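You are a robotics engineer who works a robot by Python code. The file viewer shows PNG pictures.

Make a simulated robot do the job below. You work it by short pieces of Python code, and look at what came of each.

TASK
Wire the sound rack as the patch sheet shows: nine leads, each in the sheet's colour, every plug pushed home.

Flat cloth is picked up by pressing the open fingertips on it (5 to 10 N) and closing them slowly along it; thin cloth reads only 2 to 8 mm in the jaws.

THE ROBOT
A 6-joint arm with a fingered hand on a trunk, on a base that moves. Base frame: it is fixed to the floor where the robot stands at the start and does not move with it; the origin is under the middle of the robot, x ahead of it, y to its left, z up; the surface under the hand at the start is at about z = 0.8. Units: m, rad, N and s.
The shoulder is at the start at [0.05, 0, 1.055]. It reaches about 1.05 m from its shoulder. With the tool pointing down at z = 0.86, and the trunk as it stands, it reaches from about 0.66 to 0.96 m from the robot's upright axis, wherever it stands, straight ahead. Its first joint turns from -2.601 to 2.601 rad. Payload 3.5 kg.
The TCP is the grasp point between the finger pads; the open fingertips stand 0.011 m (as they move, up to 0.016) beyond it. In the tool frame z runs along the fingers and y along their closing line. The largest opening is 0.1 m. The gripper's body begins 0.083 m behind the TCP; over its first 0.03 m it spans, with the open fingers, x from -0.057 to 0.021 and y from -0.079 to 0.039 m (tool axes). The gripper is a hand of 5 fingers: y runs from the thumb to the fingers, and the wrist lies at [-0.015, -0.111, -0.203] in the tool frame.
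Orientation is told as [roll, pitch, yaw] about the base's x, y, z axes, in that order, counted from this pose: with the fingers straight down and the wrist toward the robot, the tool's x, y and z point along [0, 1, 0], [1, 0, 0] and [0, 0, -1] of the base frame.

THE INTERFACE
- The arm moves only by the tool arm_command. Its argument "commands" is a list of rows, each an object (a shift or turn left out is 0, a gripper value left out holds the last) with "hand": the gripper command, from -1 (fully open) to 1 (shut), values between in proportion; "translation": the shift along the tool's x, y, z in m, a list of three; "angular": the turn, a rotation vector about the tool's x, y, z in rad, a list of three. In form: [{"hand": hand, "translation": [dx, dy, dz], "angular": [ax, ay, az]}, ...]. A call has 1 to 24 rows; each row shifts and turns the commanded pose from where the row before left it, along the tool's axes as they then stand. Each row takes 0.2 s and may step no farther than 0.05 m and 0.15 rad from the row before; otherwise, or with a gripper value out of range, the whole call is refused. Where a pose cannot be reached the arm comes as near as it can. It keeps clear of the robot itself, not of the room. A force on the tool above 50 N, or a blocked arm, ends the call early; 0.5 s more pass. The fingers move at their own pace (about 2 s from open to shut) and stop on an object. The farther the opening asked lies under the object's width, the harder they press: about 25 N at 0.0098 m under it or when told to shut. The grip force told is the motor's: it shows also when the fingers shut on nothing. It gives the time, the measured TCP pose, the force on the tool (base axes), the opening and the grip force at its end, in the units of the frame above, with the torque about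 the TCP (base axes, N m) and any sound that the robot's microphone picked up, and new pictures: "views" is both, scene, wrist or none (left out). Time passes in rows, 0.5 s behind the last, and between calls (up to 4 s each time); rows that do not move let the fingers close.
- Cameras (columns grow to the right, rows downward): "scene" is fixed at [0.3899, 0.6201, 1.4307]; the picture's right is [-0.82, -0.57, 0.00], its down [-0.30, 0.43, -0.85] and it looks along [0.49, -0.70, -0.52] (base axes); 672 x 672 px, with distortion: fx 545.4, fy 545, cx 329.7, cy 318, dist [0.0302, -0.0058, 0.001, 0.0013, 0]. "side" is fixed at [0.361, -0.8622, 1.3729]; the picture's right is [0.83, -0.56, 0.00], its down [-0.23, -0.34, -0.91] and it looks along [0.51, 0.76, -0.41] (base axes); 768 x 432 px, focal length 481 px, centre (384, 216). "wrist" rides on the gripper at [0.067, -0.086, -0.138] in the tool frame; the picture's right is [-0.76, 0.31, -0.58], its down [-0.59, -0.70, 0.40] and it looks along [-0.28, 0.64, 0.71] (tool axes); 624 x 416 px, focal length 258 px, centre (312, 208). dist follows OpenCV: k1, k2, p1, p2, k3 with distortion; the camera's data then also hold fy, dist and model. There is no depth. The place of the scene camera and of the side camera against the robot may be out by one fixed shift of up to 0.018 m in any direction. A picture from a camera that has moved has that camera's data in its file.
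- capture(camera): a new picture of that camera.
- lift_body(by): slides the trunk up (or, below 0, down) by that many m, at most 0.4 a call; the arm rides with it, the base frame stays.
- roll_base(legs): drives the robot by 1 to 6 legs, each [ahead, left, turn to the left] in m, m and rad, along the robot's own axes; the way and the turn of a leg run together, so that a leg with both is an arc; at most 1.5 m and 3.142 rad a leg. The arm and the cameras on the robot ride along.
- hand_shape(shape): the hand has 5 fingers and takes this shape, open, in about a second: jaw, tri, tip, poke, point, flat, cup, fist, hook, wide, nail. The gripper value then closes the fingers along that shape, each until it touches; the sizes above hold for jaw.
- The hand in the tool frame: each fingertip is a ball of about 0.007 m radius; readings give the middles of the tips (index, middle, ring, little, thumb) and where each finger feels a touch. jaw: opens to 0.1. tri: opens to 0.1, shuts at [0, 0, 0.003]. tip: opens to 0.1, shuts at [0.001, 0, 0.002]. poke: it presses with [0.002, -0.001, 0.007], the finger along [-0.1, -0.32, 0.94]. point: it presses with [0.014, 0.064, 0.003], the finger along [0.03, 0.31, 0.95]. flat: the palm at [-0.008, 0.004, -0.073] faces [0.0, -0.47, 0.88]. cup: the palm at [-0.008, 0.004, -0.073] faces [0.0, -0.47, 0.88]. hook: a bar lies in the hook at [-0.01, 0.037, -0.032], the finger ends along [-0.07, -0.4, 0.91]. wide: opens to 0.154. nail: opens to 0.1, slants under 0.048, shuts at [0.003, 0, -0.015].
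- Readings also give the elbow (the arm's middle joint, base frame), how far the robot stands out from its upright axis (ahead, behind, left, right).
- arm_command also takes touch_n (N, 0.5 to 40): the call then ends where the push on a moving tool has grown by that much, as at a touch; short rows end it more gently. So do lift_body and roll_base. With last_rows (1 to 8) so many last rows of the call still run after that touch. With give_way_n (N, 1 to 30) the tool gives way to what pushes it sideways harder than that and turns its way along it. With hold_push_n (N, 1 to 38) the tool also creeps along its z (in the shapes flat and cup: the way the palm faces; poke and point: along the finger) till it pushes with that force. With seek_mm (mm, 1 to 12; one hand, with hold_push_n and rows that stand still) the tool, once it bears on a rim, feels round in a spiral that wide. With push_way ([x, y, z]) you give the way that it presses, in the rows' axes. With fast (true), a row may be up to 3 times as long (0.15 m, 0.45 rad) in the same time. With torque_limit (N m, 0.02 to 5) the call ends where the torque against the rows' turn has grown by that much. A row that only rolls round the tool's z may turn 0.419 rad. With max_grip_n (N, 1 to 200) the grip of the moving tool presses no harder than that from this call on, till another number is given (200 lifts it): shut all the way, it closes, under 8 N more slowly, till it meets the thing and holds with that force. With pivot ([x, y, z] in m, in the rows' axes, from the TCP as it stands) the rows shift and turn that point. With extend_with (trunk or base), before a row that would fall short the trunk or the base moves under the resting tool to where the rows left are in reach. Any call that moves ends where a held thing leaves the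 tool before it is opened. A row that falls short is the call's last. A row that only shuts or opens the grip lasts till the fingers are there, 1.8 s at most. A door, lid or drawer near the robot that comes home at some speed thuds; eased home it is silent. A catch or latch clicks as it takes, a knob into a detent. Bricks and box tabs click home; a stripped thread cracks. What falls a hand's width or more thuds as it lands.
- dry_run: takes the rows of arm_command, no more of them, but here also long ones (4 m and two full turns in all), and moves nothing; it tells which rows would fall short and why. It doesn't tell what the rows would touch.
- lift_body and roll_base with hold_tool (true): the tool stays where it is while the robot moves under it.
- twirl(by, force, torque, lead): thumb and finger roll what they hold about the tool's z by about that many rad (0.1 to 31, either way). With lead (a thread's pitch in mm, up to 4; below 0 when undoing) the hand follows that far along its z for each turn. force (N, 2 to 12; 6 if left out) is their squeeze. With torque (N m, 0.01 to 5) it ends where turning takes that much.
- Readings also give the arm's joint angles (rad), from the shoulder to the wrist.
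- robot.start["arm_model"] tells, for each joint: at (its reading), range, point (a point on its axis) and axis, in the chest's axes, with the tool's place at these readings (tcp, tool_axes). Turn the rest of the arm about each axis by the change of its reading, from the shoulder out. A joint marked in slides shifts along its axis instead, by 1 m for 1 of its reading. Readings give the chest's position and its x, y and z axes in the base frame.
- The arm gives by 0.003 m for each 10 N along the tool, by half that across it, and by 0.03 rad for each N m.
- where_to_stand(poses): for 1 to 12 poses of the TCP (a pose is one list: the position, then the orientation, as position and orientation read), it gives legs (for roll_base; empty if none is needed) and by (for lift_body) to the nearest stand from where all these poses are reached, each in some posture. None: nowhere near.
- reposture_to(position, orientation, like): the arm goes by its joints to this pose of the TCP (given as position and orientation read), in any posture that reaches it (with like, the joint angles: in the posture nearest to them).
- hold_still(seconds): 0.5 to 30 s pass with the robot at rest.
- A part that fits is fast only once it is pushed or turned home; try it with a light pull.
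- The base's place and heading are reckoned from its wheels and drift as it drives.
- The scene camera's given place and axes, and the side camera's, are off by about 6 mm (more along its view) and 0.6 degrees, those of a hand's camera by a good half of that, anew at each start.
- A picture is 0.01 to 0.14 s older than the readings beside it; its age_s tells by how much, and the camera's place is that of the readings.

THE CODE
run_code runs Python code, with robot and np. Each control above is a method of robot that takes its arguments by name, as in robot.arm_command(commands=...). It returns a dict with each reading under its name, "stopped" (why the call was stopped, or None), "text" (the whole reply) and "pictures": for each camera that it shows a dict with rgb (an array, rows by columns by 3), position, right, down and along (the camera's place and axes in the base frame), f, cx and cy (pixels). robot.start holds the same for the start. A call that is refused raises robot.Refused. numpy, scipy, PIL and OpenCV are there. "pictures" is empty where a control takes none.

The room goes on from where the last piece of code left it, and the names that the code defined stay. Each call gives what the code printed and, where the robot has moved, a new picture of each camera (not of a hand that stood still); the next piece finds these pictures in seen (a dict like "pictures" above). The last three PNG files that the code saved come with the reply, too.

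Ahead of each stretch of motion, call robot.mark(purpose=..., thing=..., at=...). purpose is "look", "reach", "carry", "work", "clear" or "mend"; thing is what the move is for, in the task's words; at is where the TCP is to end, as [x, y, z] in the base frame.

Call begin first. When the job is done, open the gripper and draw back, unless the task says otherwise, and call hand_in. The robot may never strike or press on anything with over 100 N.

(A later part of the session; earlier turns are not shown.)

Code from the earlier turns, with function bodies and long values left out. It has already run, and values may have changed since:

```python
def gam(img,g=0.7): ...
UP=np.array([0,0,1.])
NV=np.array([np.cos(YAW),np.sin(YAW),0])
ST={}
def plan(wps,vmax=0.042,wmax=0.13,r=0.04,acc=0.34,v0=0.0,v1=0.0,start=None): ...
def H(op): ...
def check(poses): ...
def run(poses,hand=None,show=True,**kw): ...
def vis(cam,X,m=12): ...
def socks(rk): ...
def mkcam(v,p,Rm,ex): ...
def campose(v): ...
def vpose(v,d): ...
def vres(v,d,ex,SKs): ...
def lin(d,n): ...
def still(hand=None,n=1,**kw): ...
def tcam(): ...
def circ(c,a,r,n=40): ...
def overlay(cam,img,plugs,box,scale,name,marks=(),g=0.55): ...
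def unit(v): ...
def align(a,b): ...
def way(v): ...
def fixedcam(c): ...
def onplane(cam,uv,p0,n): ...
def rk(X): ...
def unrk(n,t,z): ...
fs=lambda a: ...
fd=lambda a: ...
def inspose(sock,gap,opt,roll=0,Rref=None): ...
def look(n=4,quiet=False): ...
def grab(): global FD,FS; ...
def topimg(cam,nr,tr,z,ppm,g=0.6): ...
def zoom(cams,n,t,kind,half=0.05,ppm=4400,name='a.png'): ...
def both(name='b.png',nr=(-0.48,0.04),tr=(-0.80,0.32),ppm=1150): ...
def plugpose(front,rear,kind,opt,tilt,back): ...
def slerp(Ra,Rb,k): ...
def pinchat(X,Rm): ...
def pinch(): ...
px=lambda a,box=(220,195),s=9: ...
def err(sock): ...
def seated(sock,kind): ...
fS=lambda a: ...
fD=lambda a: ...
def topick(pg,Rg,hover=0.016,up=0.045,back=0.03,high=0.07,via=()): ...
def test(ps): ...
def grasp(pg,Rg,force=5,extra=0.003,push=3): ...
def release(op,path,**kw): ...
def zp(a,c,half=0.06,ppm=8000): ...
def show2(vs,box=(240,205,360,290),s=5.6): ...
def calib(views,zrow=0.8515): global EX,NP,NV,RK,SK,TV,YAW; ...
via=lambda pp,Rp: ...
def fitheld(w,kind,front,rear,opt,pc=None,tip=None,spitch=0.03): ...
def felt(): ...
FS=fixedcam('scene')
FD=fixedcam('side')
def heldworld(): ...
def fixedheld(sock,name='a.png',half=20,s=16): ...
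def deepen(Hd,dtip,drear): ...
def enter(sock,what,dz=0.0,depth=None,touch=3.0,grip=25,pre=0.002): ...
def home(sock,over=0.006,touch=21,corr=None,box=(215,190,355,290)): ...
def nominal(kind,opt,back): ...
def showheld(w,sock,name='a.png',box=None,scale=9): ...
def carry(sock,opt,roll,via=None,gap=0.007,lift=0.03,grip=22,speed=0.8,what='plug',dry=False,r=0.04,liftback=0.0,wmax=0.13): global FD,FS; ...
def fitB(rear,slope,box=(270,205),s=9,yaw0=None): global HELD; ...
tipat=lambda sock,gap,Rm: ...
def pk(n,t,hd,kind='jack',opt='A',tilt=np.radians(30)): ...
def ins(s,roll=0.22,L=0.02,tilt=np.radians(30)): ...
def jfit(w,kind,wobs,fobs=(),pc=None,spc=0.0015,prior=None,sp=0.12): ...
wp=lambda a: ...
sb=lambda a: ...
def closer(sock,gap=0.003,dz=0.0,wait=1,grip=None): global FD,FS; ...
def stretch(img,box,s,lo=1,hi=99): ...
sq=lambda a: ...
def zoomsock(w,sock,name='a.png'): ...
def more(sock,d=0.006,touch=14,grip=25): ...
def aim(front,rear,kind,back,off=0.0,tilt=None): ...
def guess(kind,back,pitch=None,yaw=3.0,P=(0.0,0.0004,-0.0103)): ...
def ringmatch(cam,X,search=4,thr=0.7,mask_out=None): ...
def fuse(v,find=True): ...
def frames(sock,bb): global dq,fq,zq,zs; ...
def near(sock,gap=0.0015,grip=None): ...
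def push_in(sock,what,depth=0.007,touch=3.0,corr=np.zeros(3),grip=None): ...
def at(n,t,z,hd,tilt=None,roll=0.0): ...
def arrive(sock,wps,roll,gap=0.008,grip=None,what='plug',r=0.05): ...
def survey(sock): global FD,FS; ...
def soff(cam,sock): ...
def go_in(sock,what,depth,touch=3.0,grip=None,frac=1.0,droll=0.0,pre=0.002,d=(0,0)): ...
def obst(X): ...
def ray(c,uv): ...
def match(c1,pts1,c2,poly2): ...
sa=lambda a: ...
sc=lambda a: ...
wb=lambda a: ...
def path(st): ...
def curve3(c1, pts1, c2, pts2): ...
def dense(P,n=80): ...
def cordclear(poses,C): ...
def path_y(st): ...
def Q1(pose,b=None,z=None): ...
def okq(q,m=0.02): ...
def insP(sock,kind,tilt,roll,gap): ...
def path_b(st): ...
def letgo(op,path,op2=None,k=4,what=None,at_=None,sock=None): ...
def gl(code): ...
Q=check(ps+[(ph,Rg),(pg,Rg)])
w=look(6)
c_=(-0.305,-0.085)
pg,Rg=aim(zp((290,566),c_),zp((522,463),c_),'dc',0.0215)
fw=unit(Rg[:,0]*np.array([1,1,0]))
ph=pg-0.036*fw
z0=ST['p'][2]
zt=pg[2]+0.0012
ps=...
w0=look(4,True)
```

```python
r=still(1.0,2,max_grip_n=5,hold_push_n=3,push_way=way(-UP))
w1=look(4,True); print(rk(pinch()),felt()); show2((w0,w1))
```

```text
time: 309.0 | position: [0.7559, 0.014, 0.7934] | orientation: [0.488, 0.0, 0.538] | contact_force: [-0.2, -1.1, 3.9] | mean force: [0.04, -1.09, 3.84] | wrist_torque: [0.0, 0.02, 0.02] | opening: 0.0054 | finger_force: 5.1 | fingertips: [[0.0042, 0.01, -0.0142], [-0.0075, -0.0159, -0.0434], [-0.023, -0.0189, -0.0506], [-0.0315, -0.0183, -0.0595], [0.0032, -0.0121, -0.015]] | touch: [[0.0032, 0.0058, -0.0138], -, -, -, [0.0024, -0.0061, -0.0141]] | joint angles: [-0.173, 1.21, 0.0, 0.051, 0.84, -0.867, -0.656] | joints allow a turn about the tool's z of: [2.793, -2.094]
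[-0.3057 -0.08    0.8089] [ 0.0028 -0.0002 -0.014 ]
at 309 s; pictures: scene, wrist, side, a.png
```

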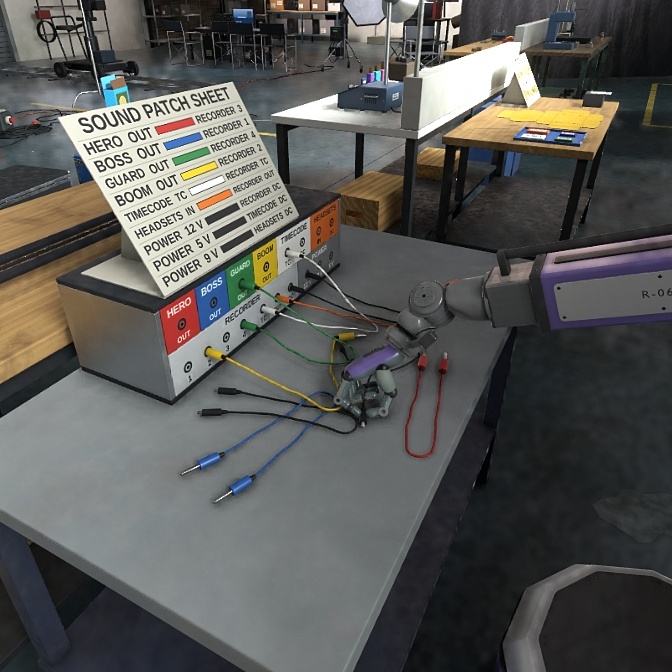

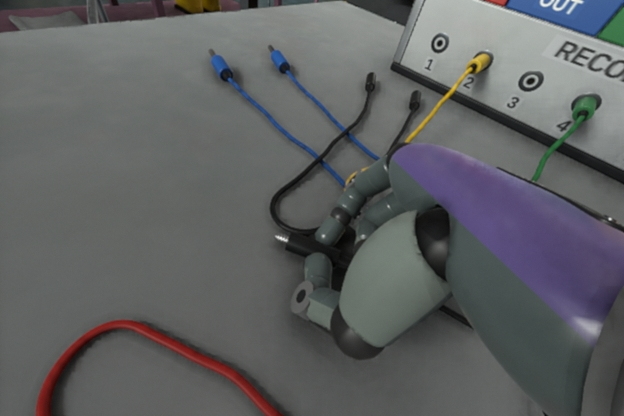

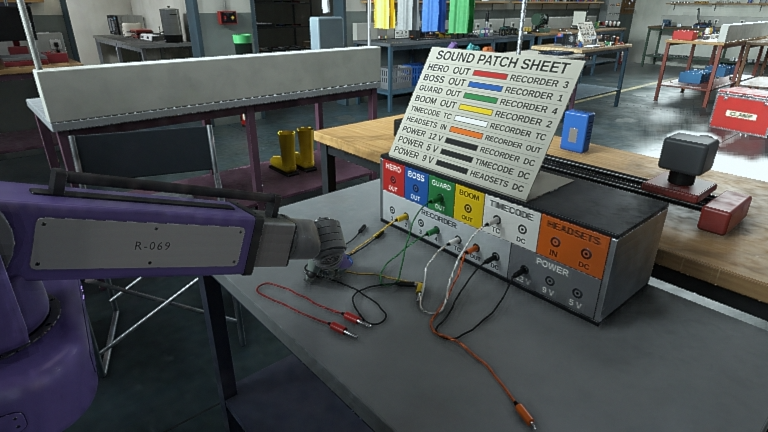

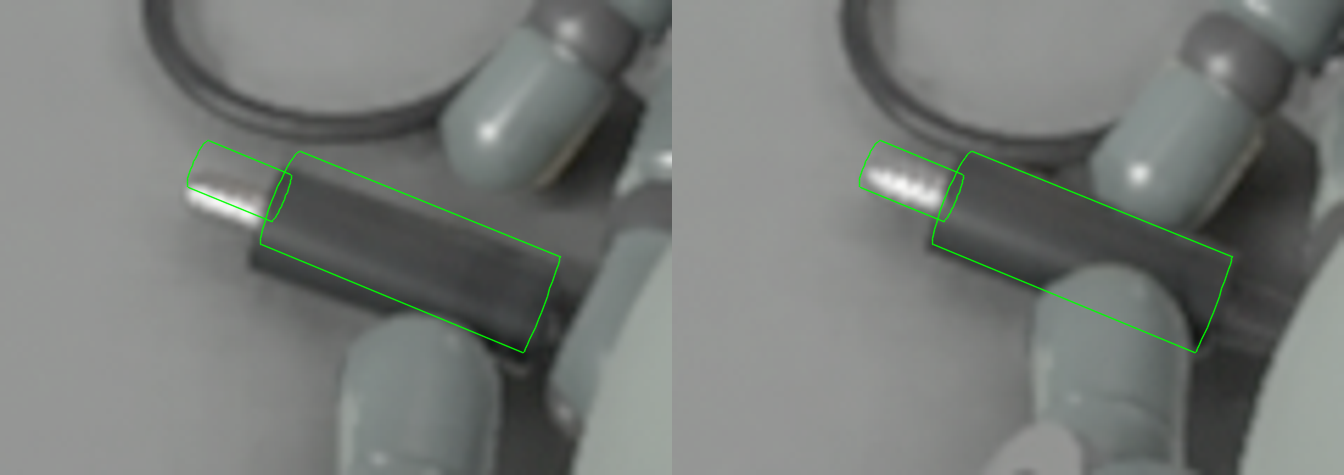

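```python
p_=ST['p'].copy(); R_=ST['R'].copy()
ps=plan([(p_+0.02*UP-0.004*fw,R_,0.22),at(-0.295,-0.13,0.865,110,28)+(0.6,),at(-0.275,-0.30,0.885,92,28)+(0.8,),at(-0.30,-0.50,0.875,62,28)+(0.8,)],r=0.05); Q=check(ps)
assert Q[:,3].min()>0.004
robot.mark(purpose="carry",thing="second black lead's first plug",at=[float(x) for x in inspose('P5',0.008,'A',0.26)[0]])
r=run(ps,1.0,max_grip_n=20)
w=look(4,True); print(felt()); show2((w1,w)); grab(); both()
```

```text
18 rows; clear {'rack': (0.223, 'idxpip'), 'sheet': (0.246, 'idxpip'), 'table': (0.009, 'thumbip'), 'plugs': (0.175, 'idxpip')} slide 0.031..0.049 q5 -0.97..-0.80 |q4| 0.83 |q6| 0.64 dq 0.06
time: 313.1 | position: [0.8169, -0.4005, 0.8599] | orientation: [0.488, -0.002, -0.364] | contact_force: [-0.1, -0.5, -0.4] | wrist_torque: [0.05, 0.01, 0.03] | opening: 0.0025 | finger_force: 20.3 | fingertips: [[0.004, 0.0076, -0.0161], [-0.008, -0.0166, -0.0491], [-0.0224, -0.019, -0.055], [-0.0311, -0.0172, -0.0619], [0.0029, -0.0116, -0.014]] | touch: [[0.0047, 0.0053, -0.012], -, -, -, [0.0035, -0.0057, -0.01]] | joint angles: [0.49, 1.335, 0.0, 0.044, 0.684, -0.798, -0.319] | joints allow a turn about the tool's z of: [2.618, -2.269]
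   off target mm [ 1.5  3.8 -0.5] rad [-0.001 -0.002  0.005]
[ 0.0041 -0.0002 -0.011 ]
at 313 s; pictures: scene, wrist, side, a.png, b.png
```

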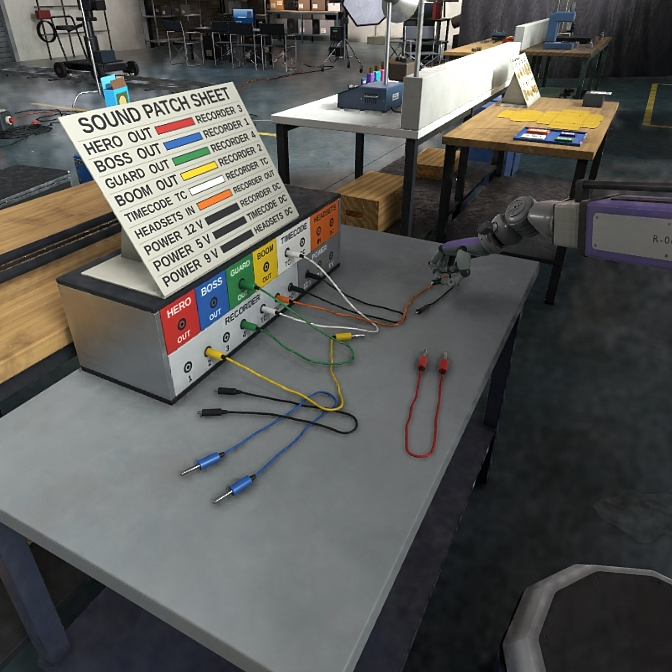

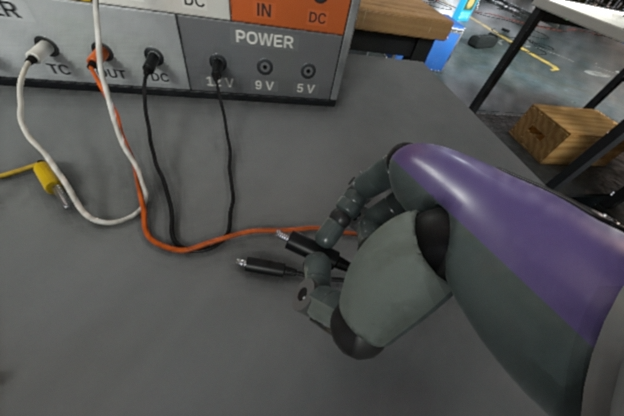

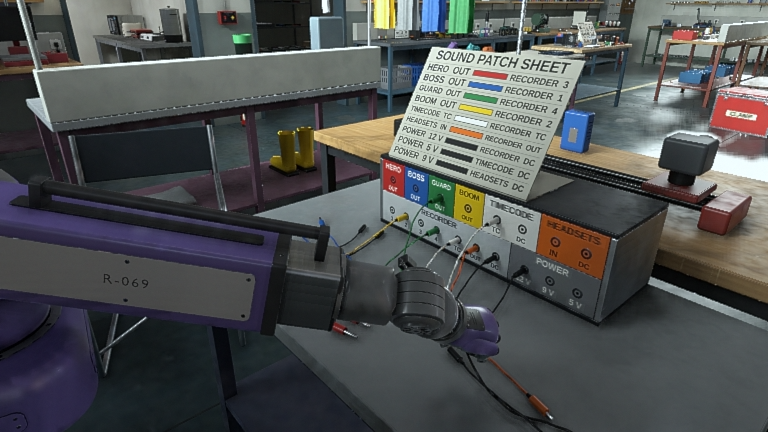

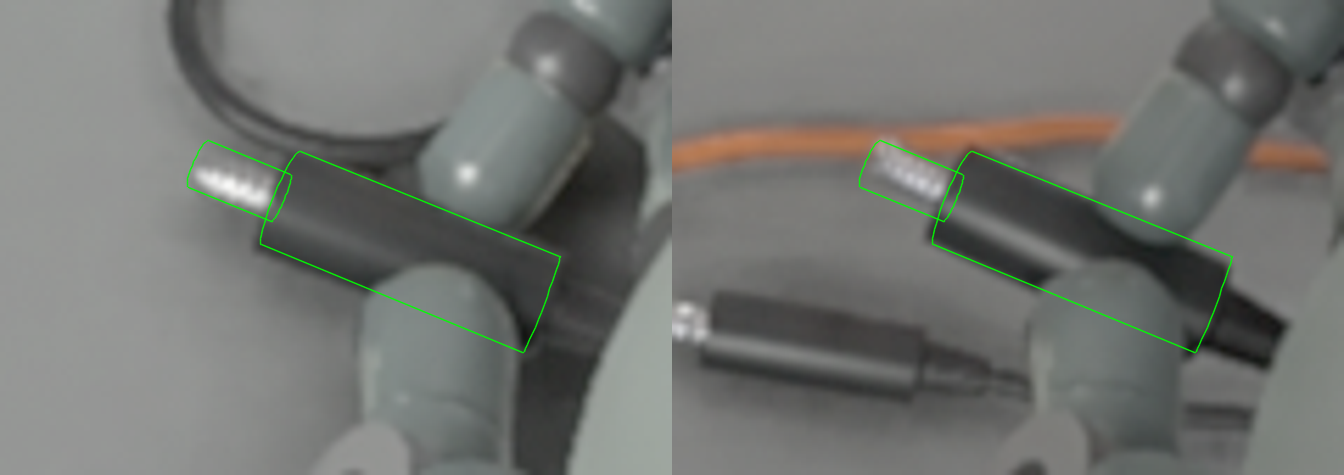

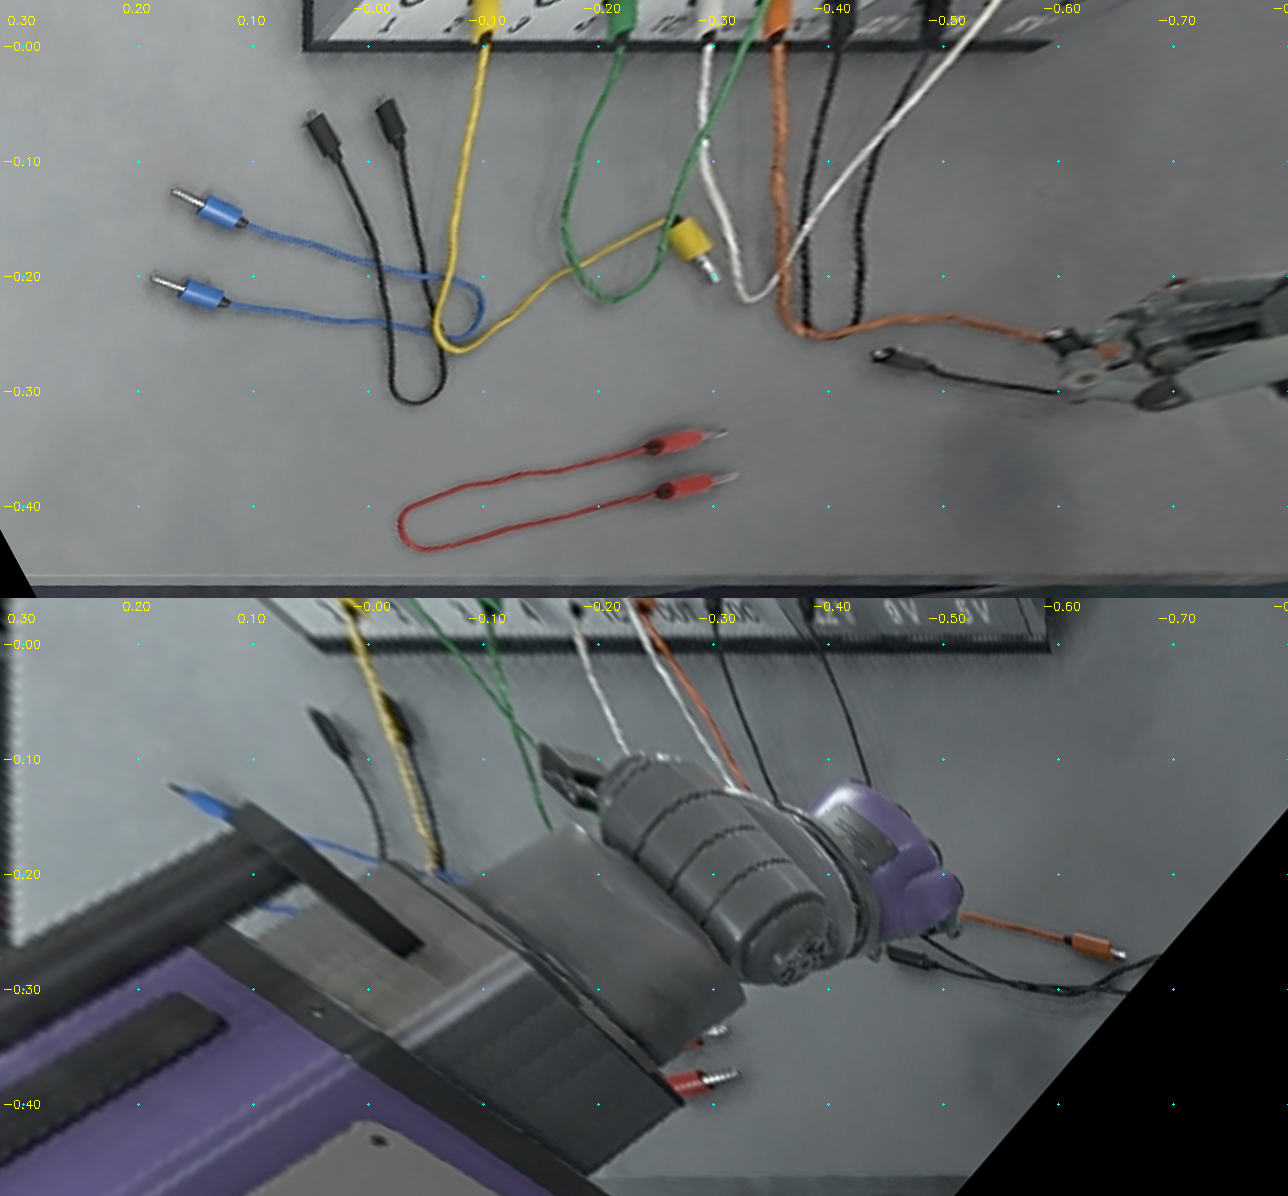

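```python
HELD=guess('dc',0.0222,yaw=2.5,P=(0.0006,0.0003,-0.0110))
roll=0.24
w=arrive('P5',[at(-0.215,-0.53,0.875,28,28,0.1)+(0.9,),at(-0.12,-0.54,0.865,4,28,0.2)],roll,gap=0.008,what="second black lead's first plug"); print(felt())
```

```text
16 rows; clear {'rack': (0.014, 'idxdip'), 'sheet': (0.074, 'cam'), 'table': (0.044, 'ringp'), 'plugs': (0.066, 'thumbip')} slide 0.047..0.300 q5 -0.90..-0.65 |q4| 0.66 |q6| 1.58 dq 0.24
time: 316.5 | position: [1.0787, -0.4129, 0.8426] | orientation: [0.501, 0.241, -1.405] | contact_force: [0.0, 0.4, -0.4] | wrist_torque: [-0.02, 0.0, 0.01] | opening: 0.0021 | finger_force: 19.8 | fingertips: [[0.0034, 0.0091, -0.0156], [-0.008, -0.0166, -0.0491], [-0.0224, -0.019, -0.055], [-0.0311, -0.0172, -0.0619], [0.0027, -0.0113, -0.0142]] | touch: [[0.0031, 0.0057, -0.0123], -, -, -, [0.0022, -0.0052, -0.0088]] | joint angles: [0.19, 1.414, 0.0, 0.278, -0.332, -0.89, 1.574] | joints allow a turn about the tool's z of: [0.524, -0.698]
   off target mm [-1.5  0.7  0.6] rad [ 0.001 -0.001  0.   ]
look: socks ['HS_IN', 'HS_DC', 'P9', 'P5'] d [ 1.3 -2.  -0.9  1.5  1.8 -0.7] res [0.04 0.03 0.17 0.25]
tip-socket (n,t,z) mm [-8.2 -1.5 -0.5] axis t,z deg [-0. -0.]
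[ 0.0027  0.0003 -0.0106]
at 317 s; pictures: scene, wrist, side, a.png, b.png, c.png
```

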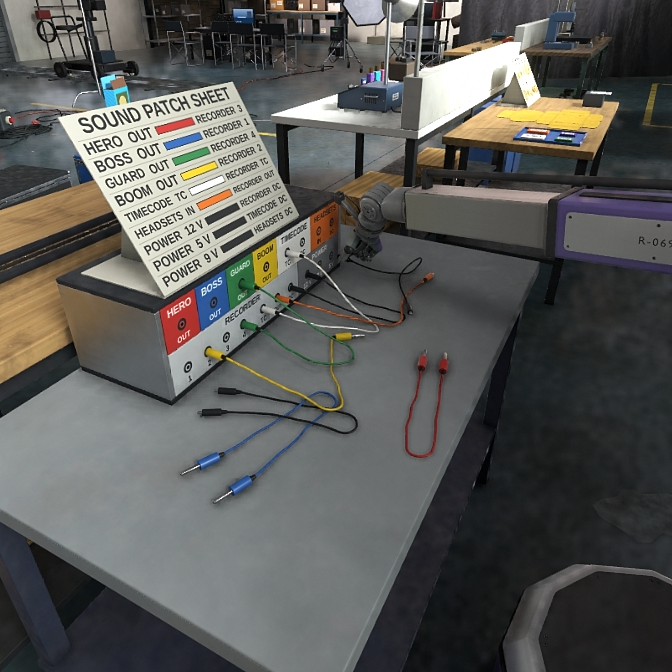

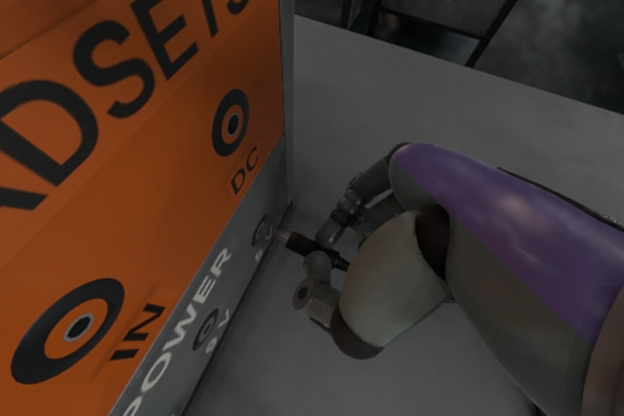

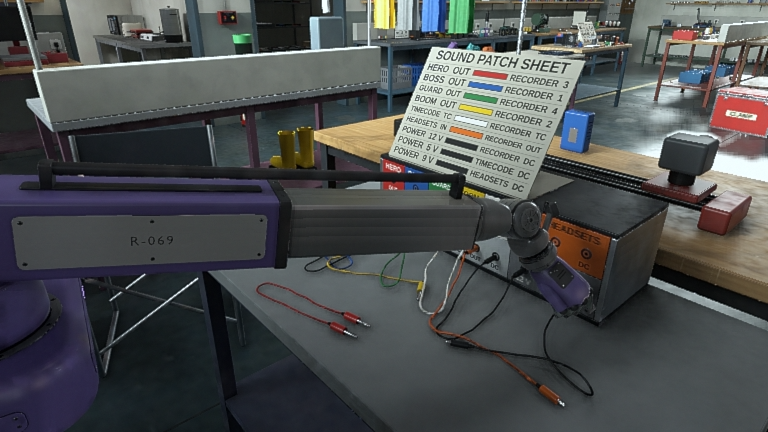

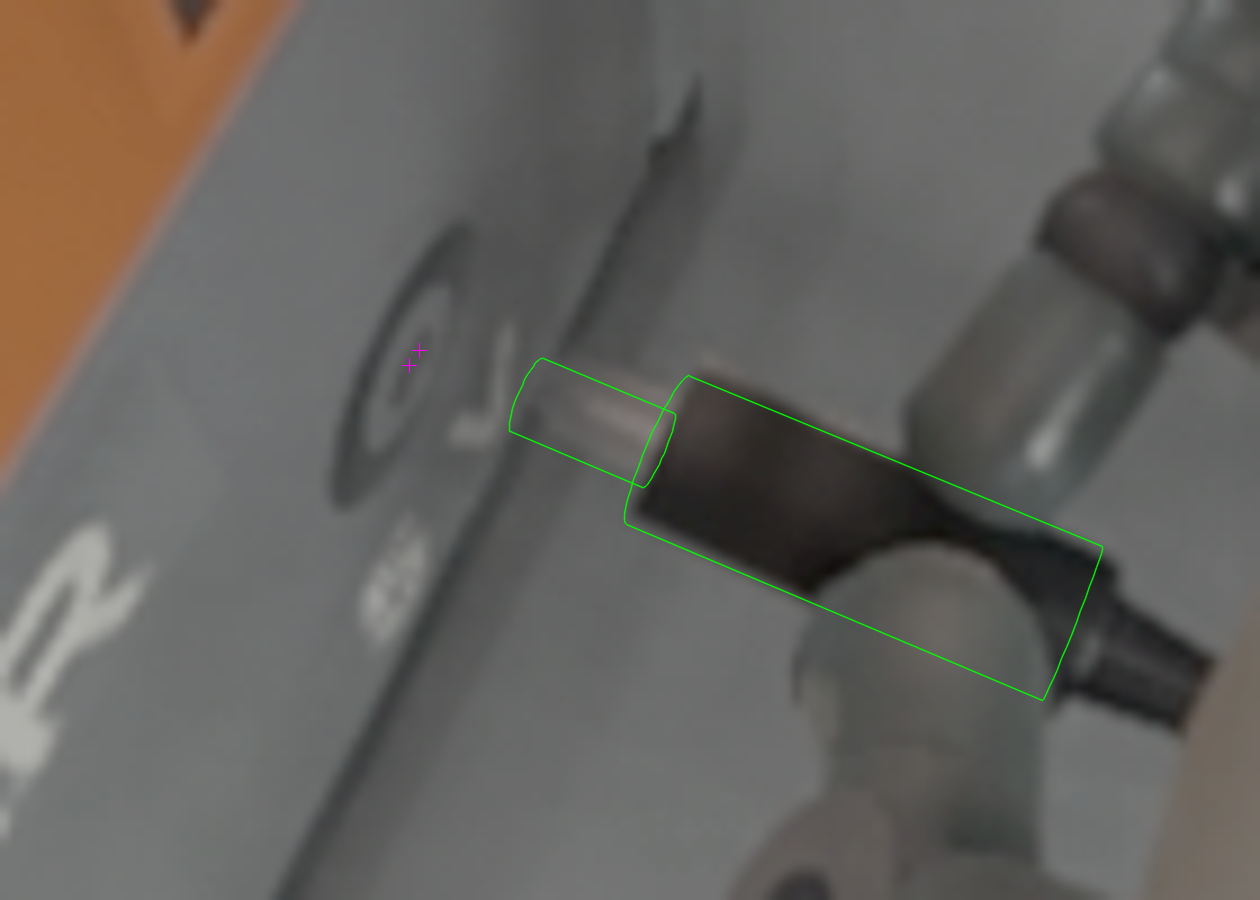

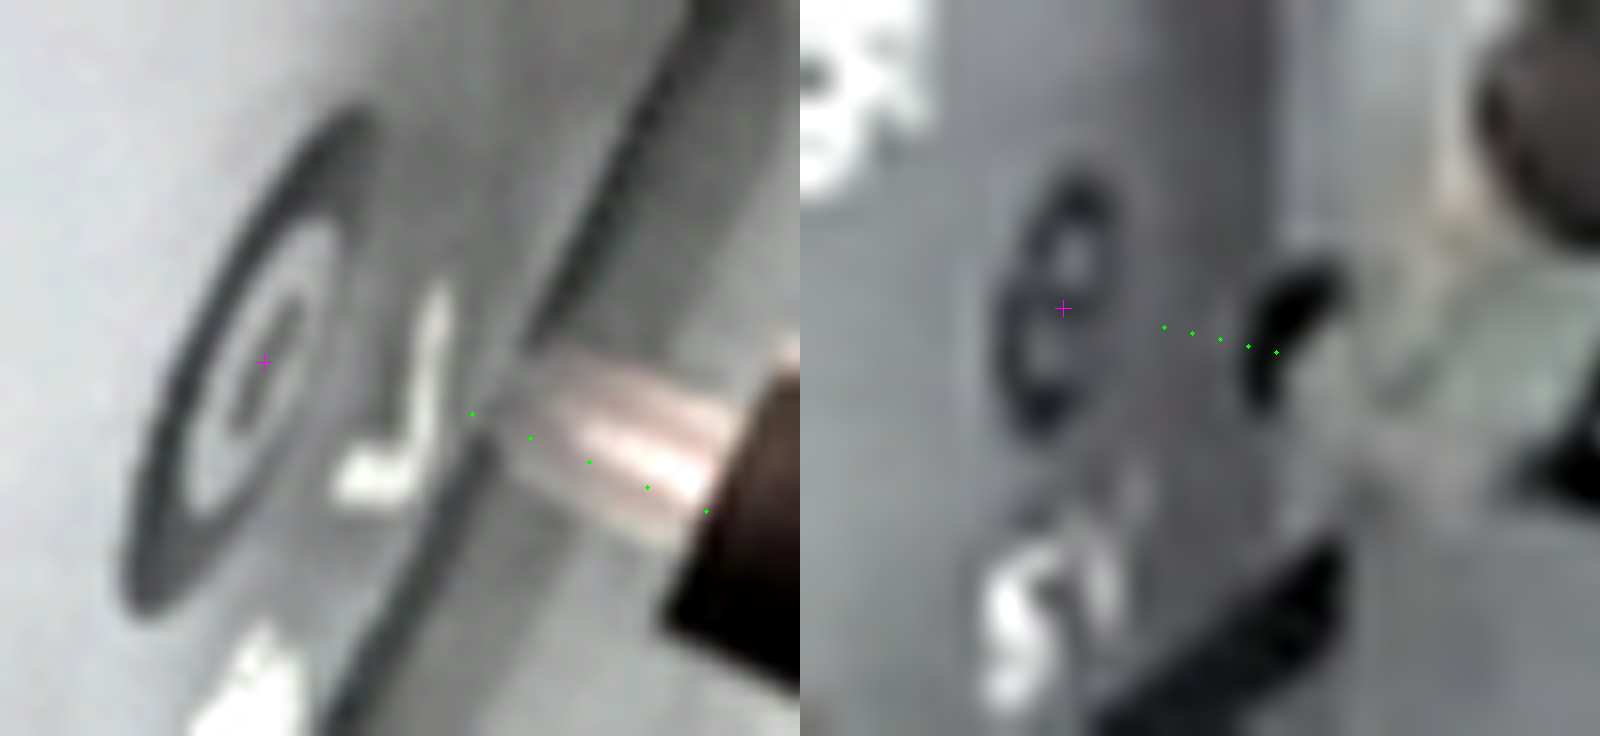

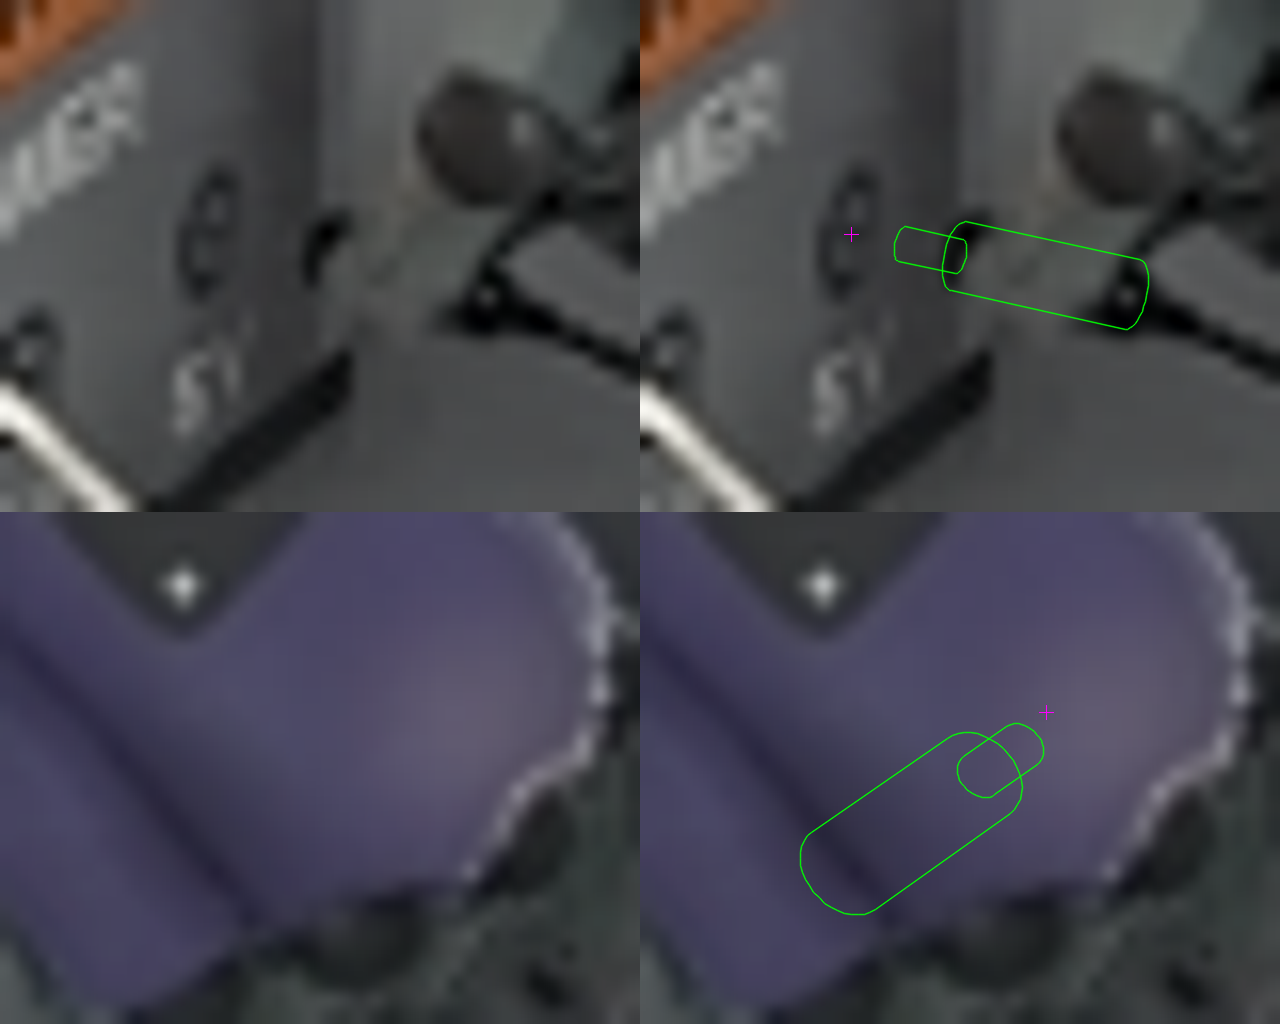

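```python
off=soff(FS,'P5'); print(off)
Hn=jfit(w,'dc',[('front',wp((666,433)),0.35),('rear',wp((1085,632)),0.7),('axis',zq((517,400)),0.3),('axis',zq((702,478)),0.3)],
  [(FS,'front',fq((326,251))+off,0.35),(FS,'rear',fq((496,299))+off,0.35)],pc=felt(),spc=0.003)
HELD=Hn; showheld(w,'P5'); bb=zoomsock(w,'P5','b.png'); fixedheld('P5','c.png')
```

```text
[-0.1054  0.0457]
res [ 0.4  0.1  0.1 -0.1 -0.1  0.5  1.4 -1.4 -1.1 -0.9  0.4 -0.3 -0.5 -0.  -0.5] 
 axis at pinch [  0.8   0.6 -10.9] behind front 21.6 pitch 25.1 yaw 3.0
tip-socket (n,t,z) mm [-8.6 -2.4  1. ] axis t,z deg [-1.2  2.7]
at 317 s; pictures: a.png, b.png, c.png
```

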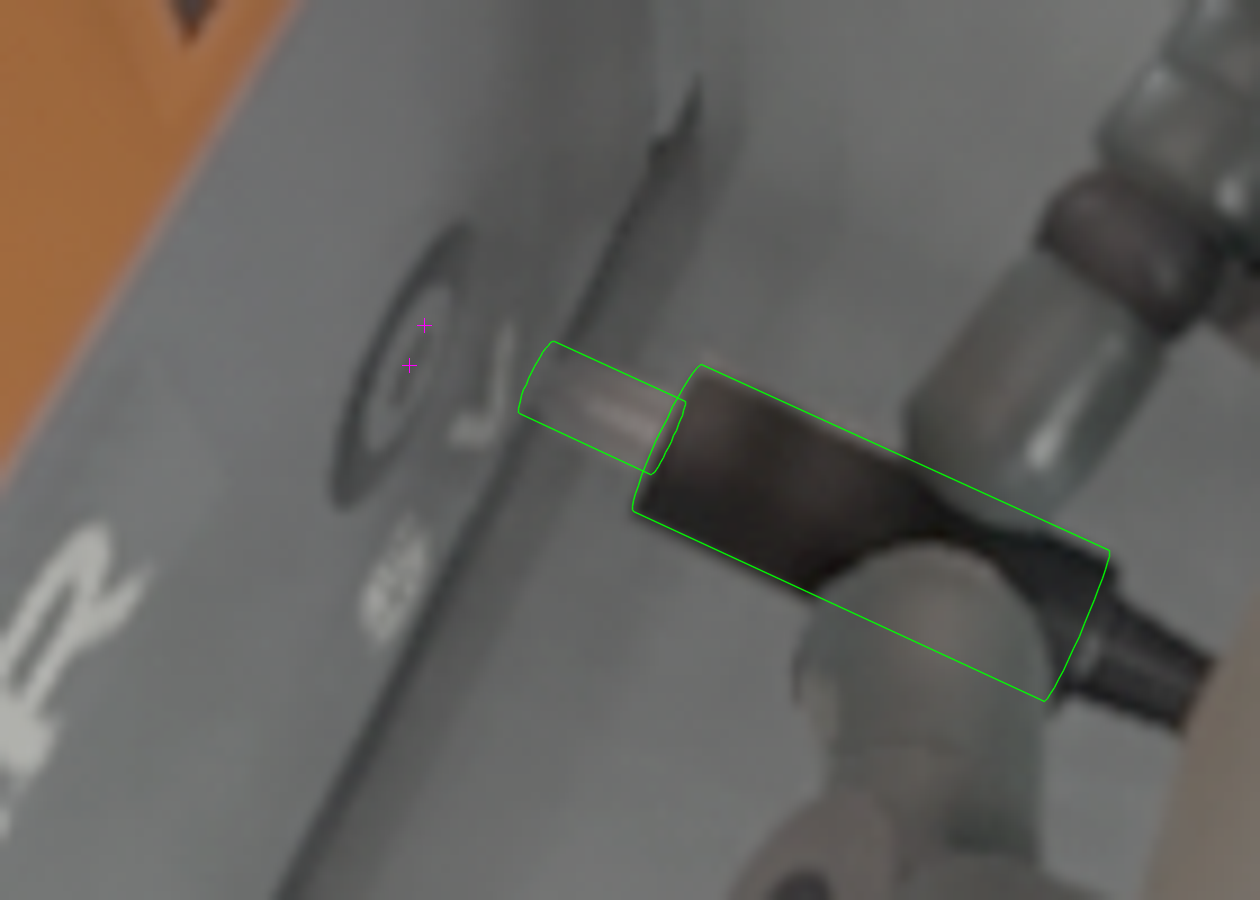

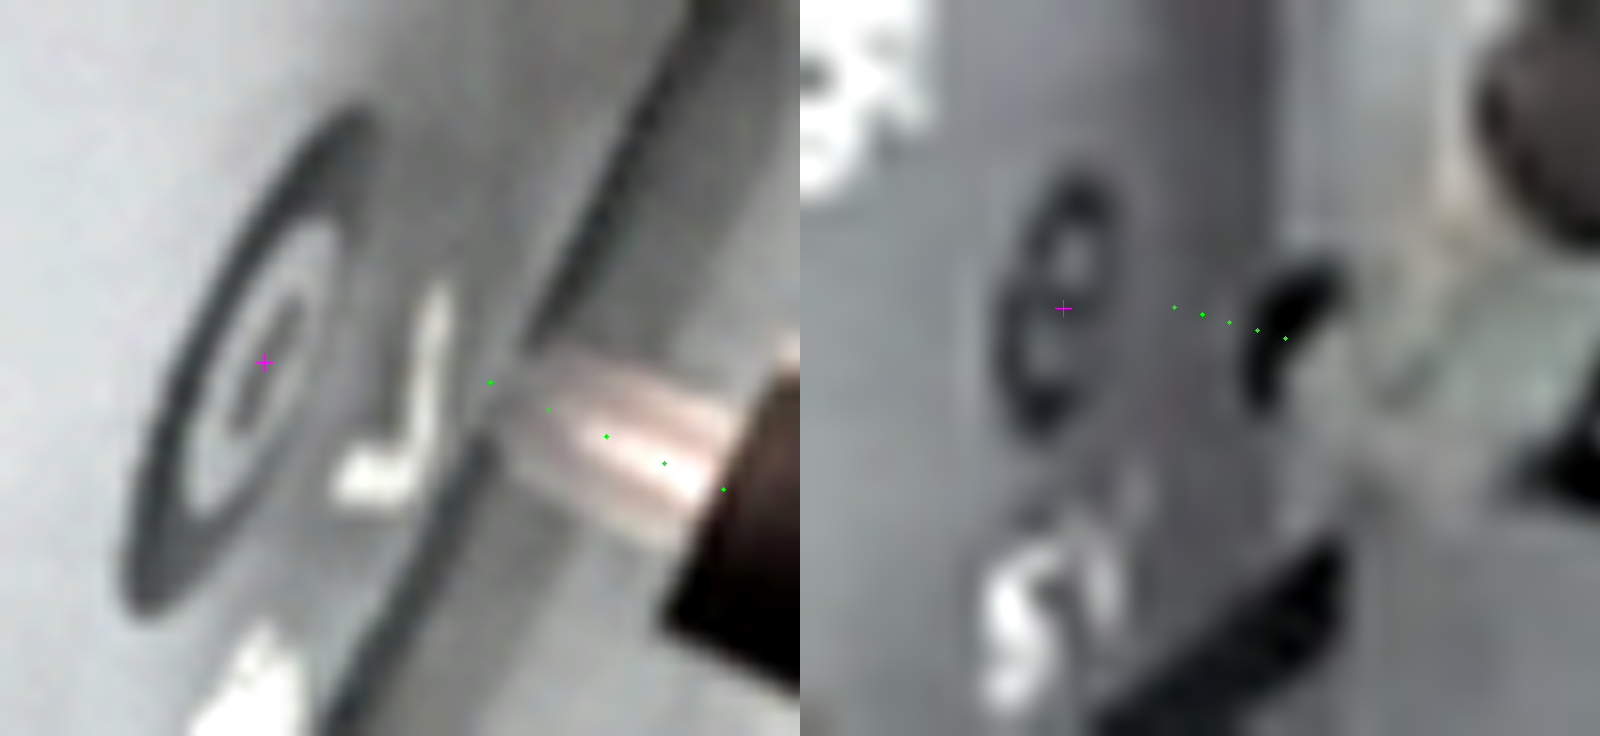

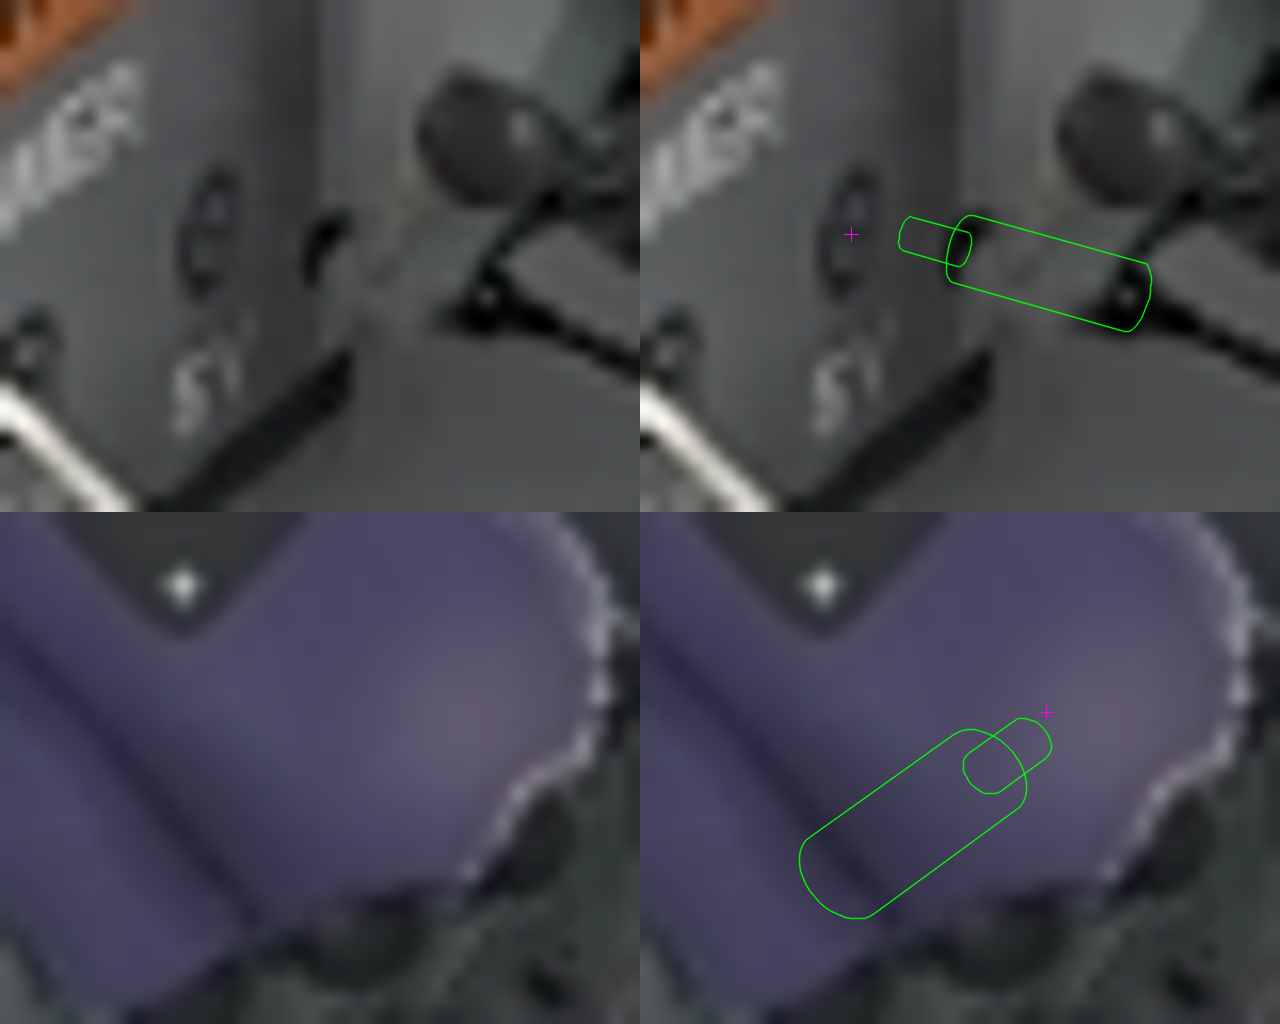

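```python
check([inspose('P5',g,None,Rref=ST['R']) for g in (0.002,-0.018)])
w=near('P5',0.0015); print(felt())
```

```text
2 rows; clear {'rack': (0.006, 'cam'), 'sheet': (0.071, 'cam'), 'table': (0.046, 'ringp'), 'plugs': (0.066, 'thumbip')} slide 0.291..0.310 q5 -0.94..-0.94 |q4| 0.33 |q6| 1.54 dq 0.02
time: 318.8 | position: [1.087, -0.4104, 0.8425] | orientation: [0.45, 0.241, -1.392] | contact_force: [-0.3, 0.3, -1.1] | wrist_torque: [-0.01, 0.03, 0.04] | opening: 0.0016 | finger_force: 20.2 | fingertips: [[0.0035, 0.0096, -0.0152], [-0.008, -0.0166, -0.0491], [-0.0224, -0.019, -0.055], [-0.0311, -0.0172, -0.0619], [0.0028, -0.0088, -0.0151]] | touch: [[0.0038, 0.0059, -0.012], -, -, -, [0.0031, -0.0049, -0.0081]] | joint angles: [0.185, 1.424, 0.0, 0.29, -0.328, -0.939, 1.532] | joints allow a turn about the tool's z of: [0.349, -0.873]
   off target mm [0.5 2.  0.7] rad [-0.004  0.     0.004]
look: socks ['HS_IN', 'HS_DC', 'P9'] d [-0.4 -2.3 -0.2  0.2  2.  -2. ] res [0.04 0.04 0.02]
tip-socket (n,t,z) mm [-1.4 -0.2  0.4] axis t,z deg [ 0.1 -0.2]
tip-socket (n,t,z) mm [-1.4 -0.2  0.4] axis t,z deg [ 0.1 -0.2]
[ 0.0034  0.0005 -0.01  ]
at 319 s; pictures: scene, wrist, side, a.png, b.png
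```

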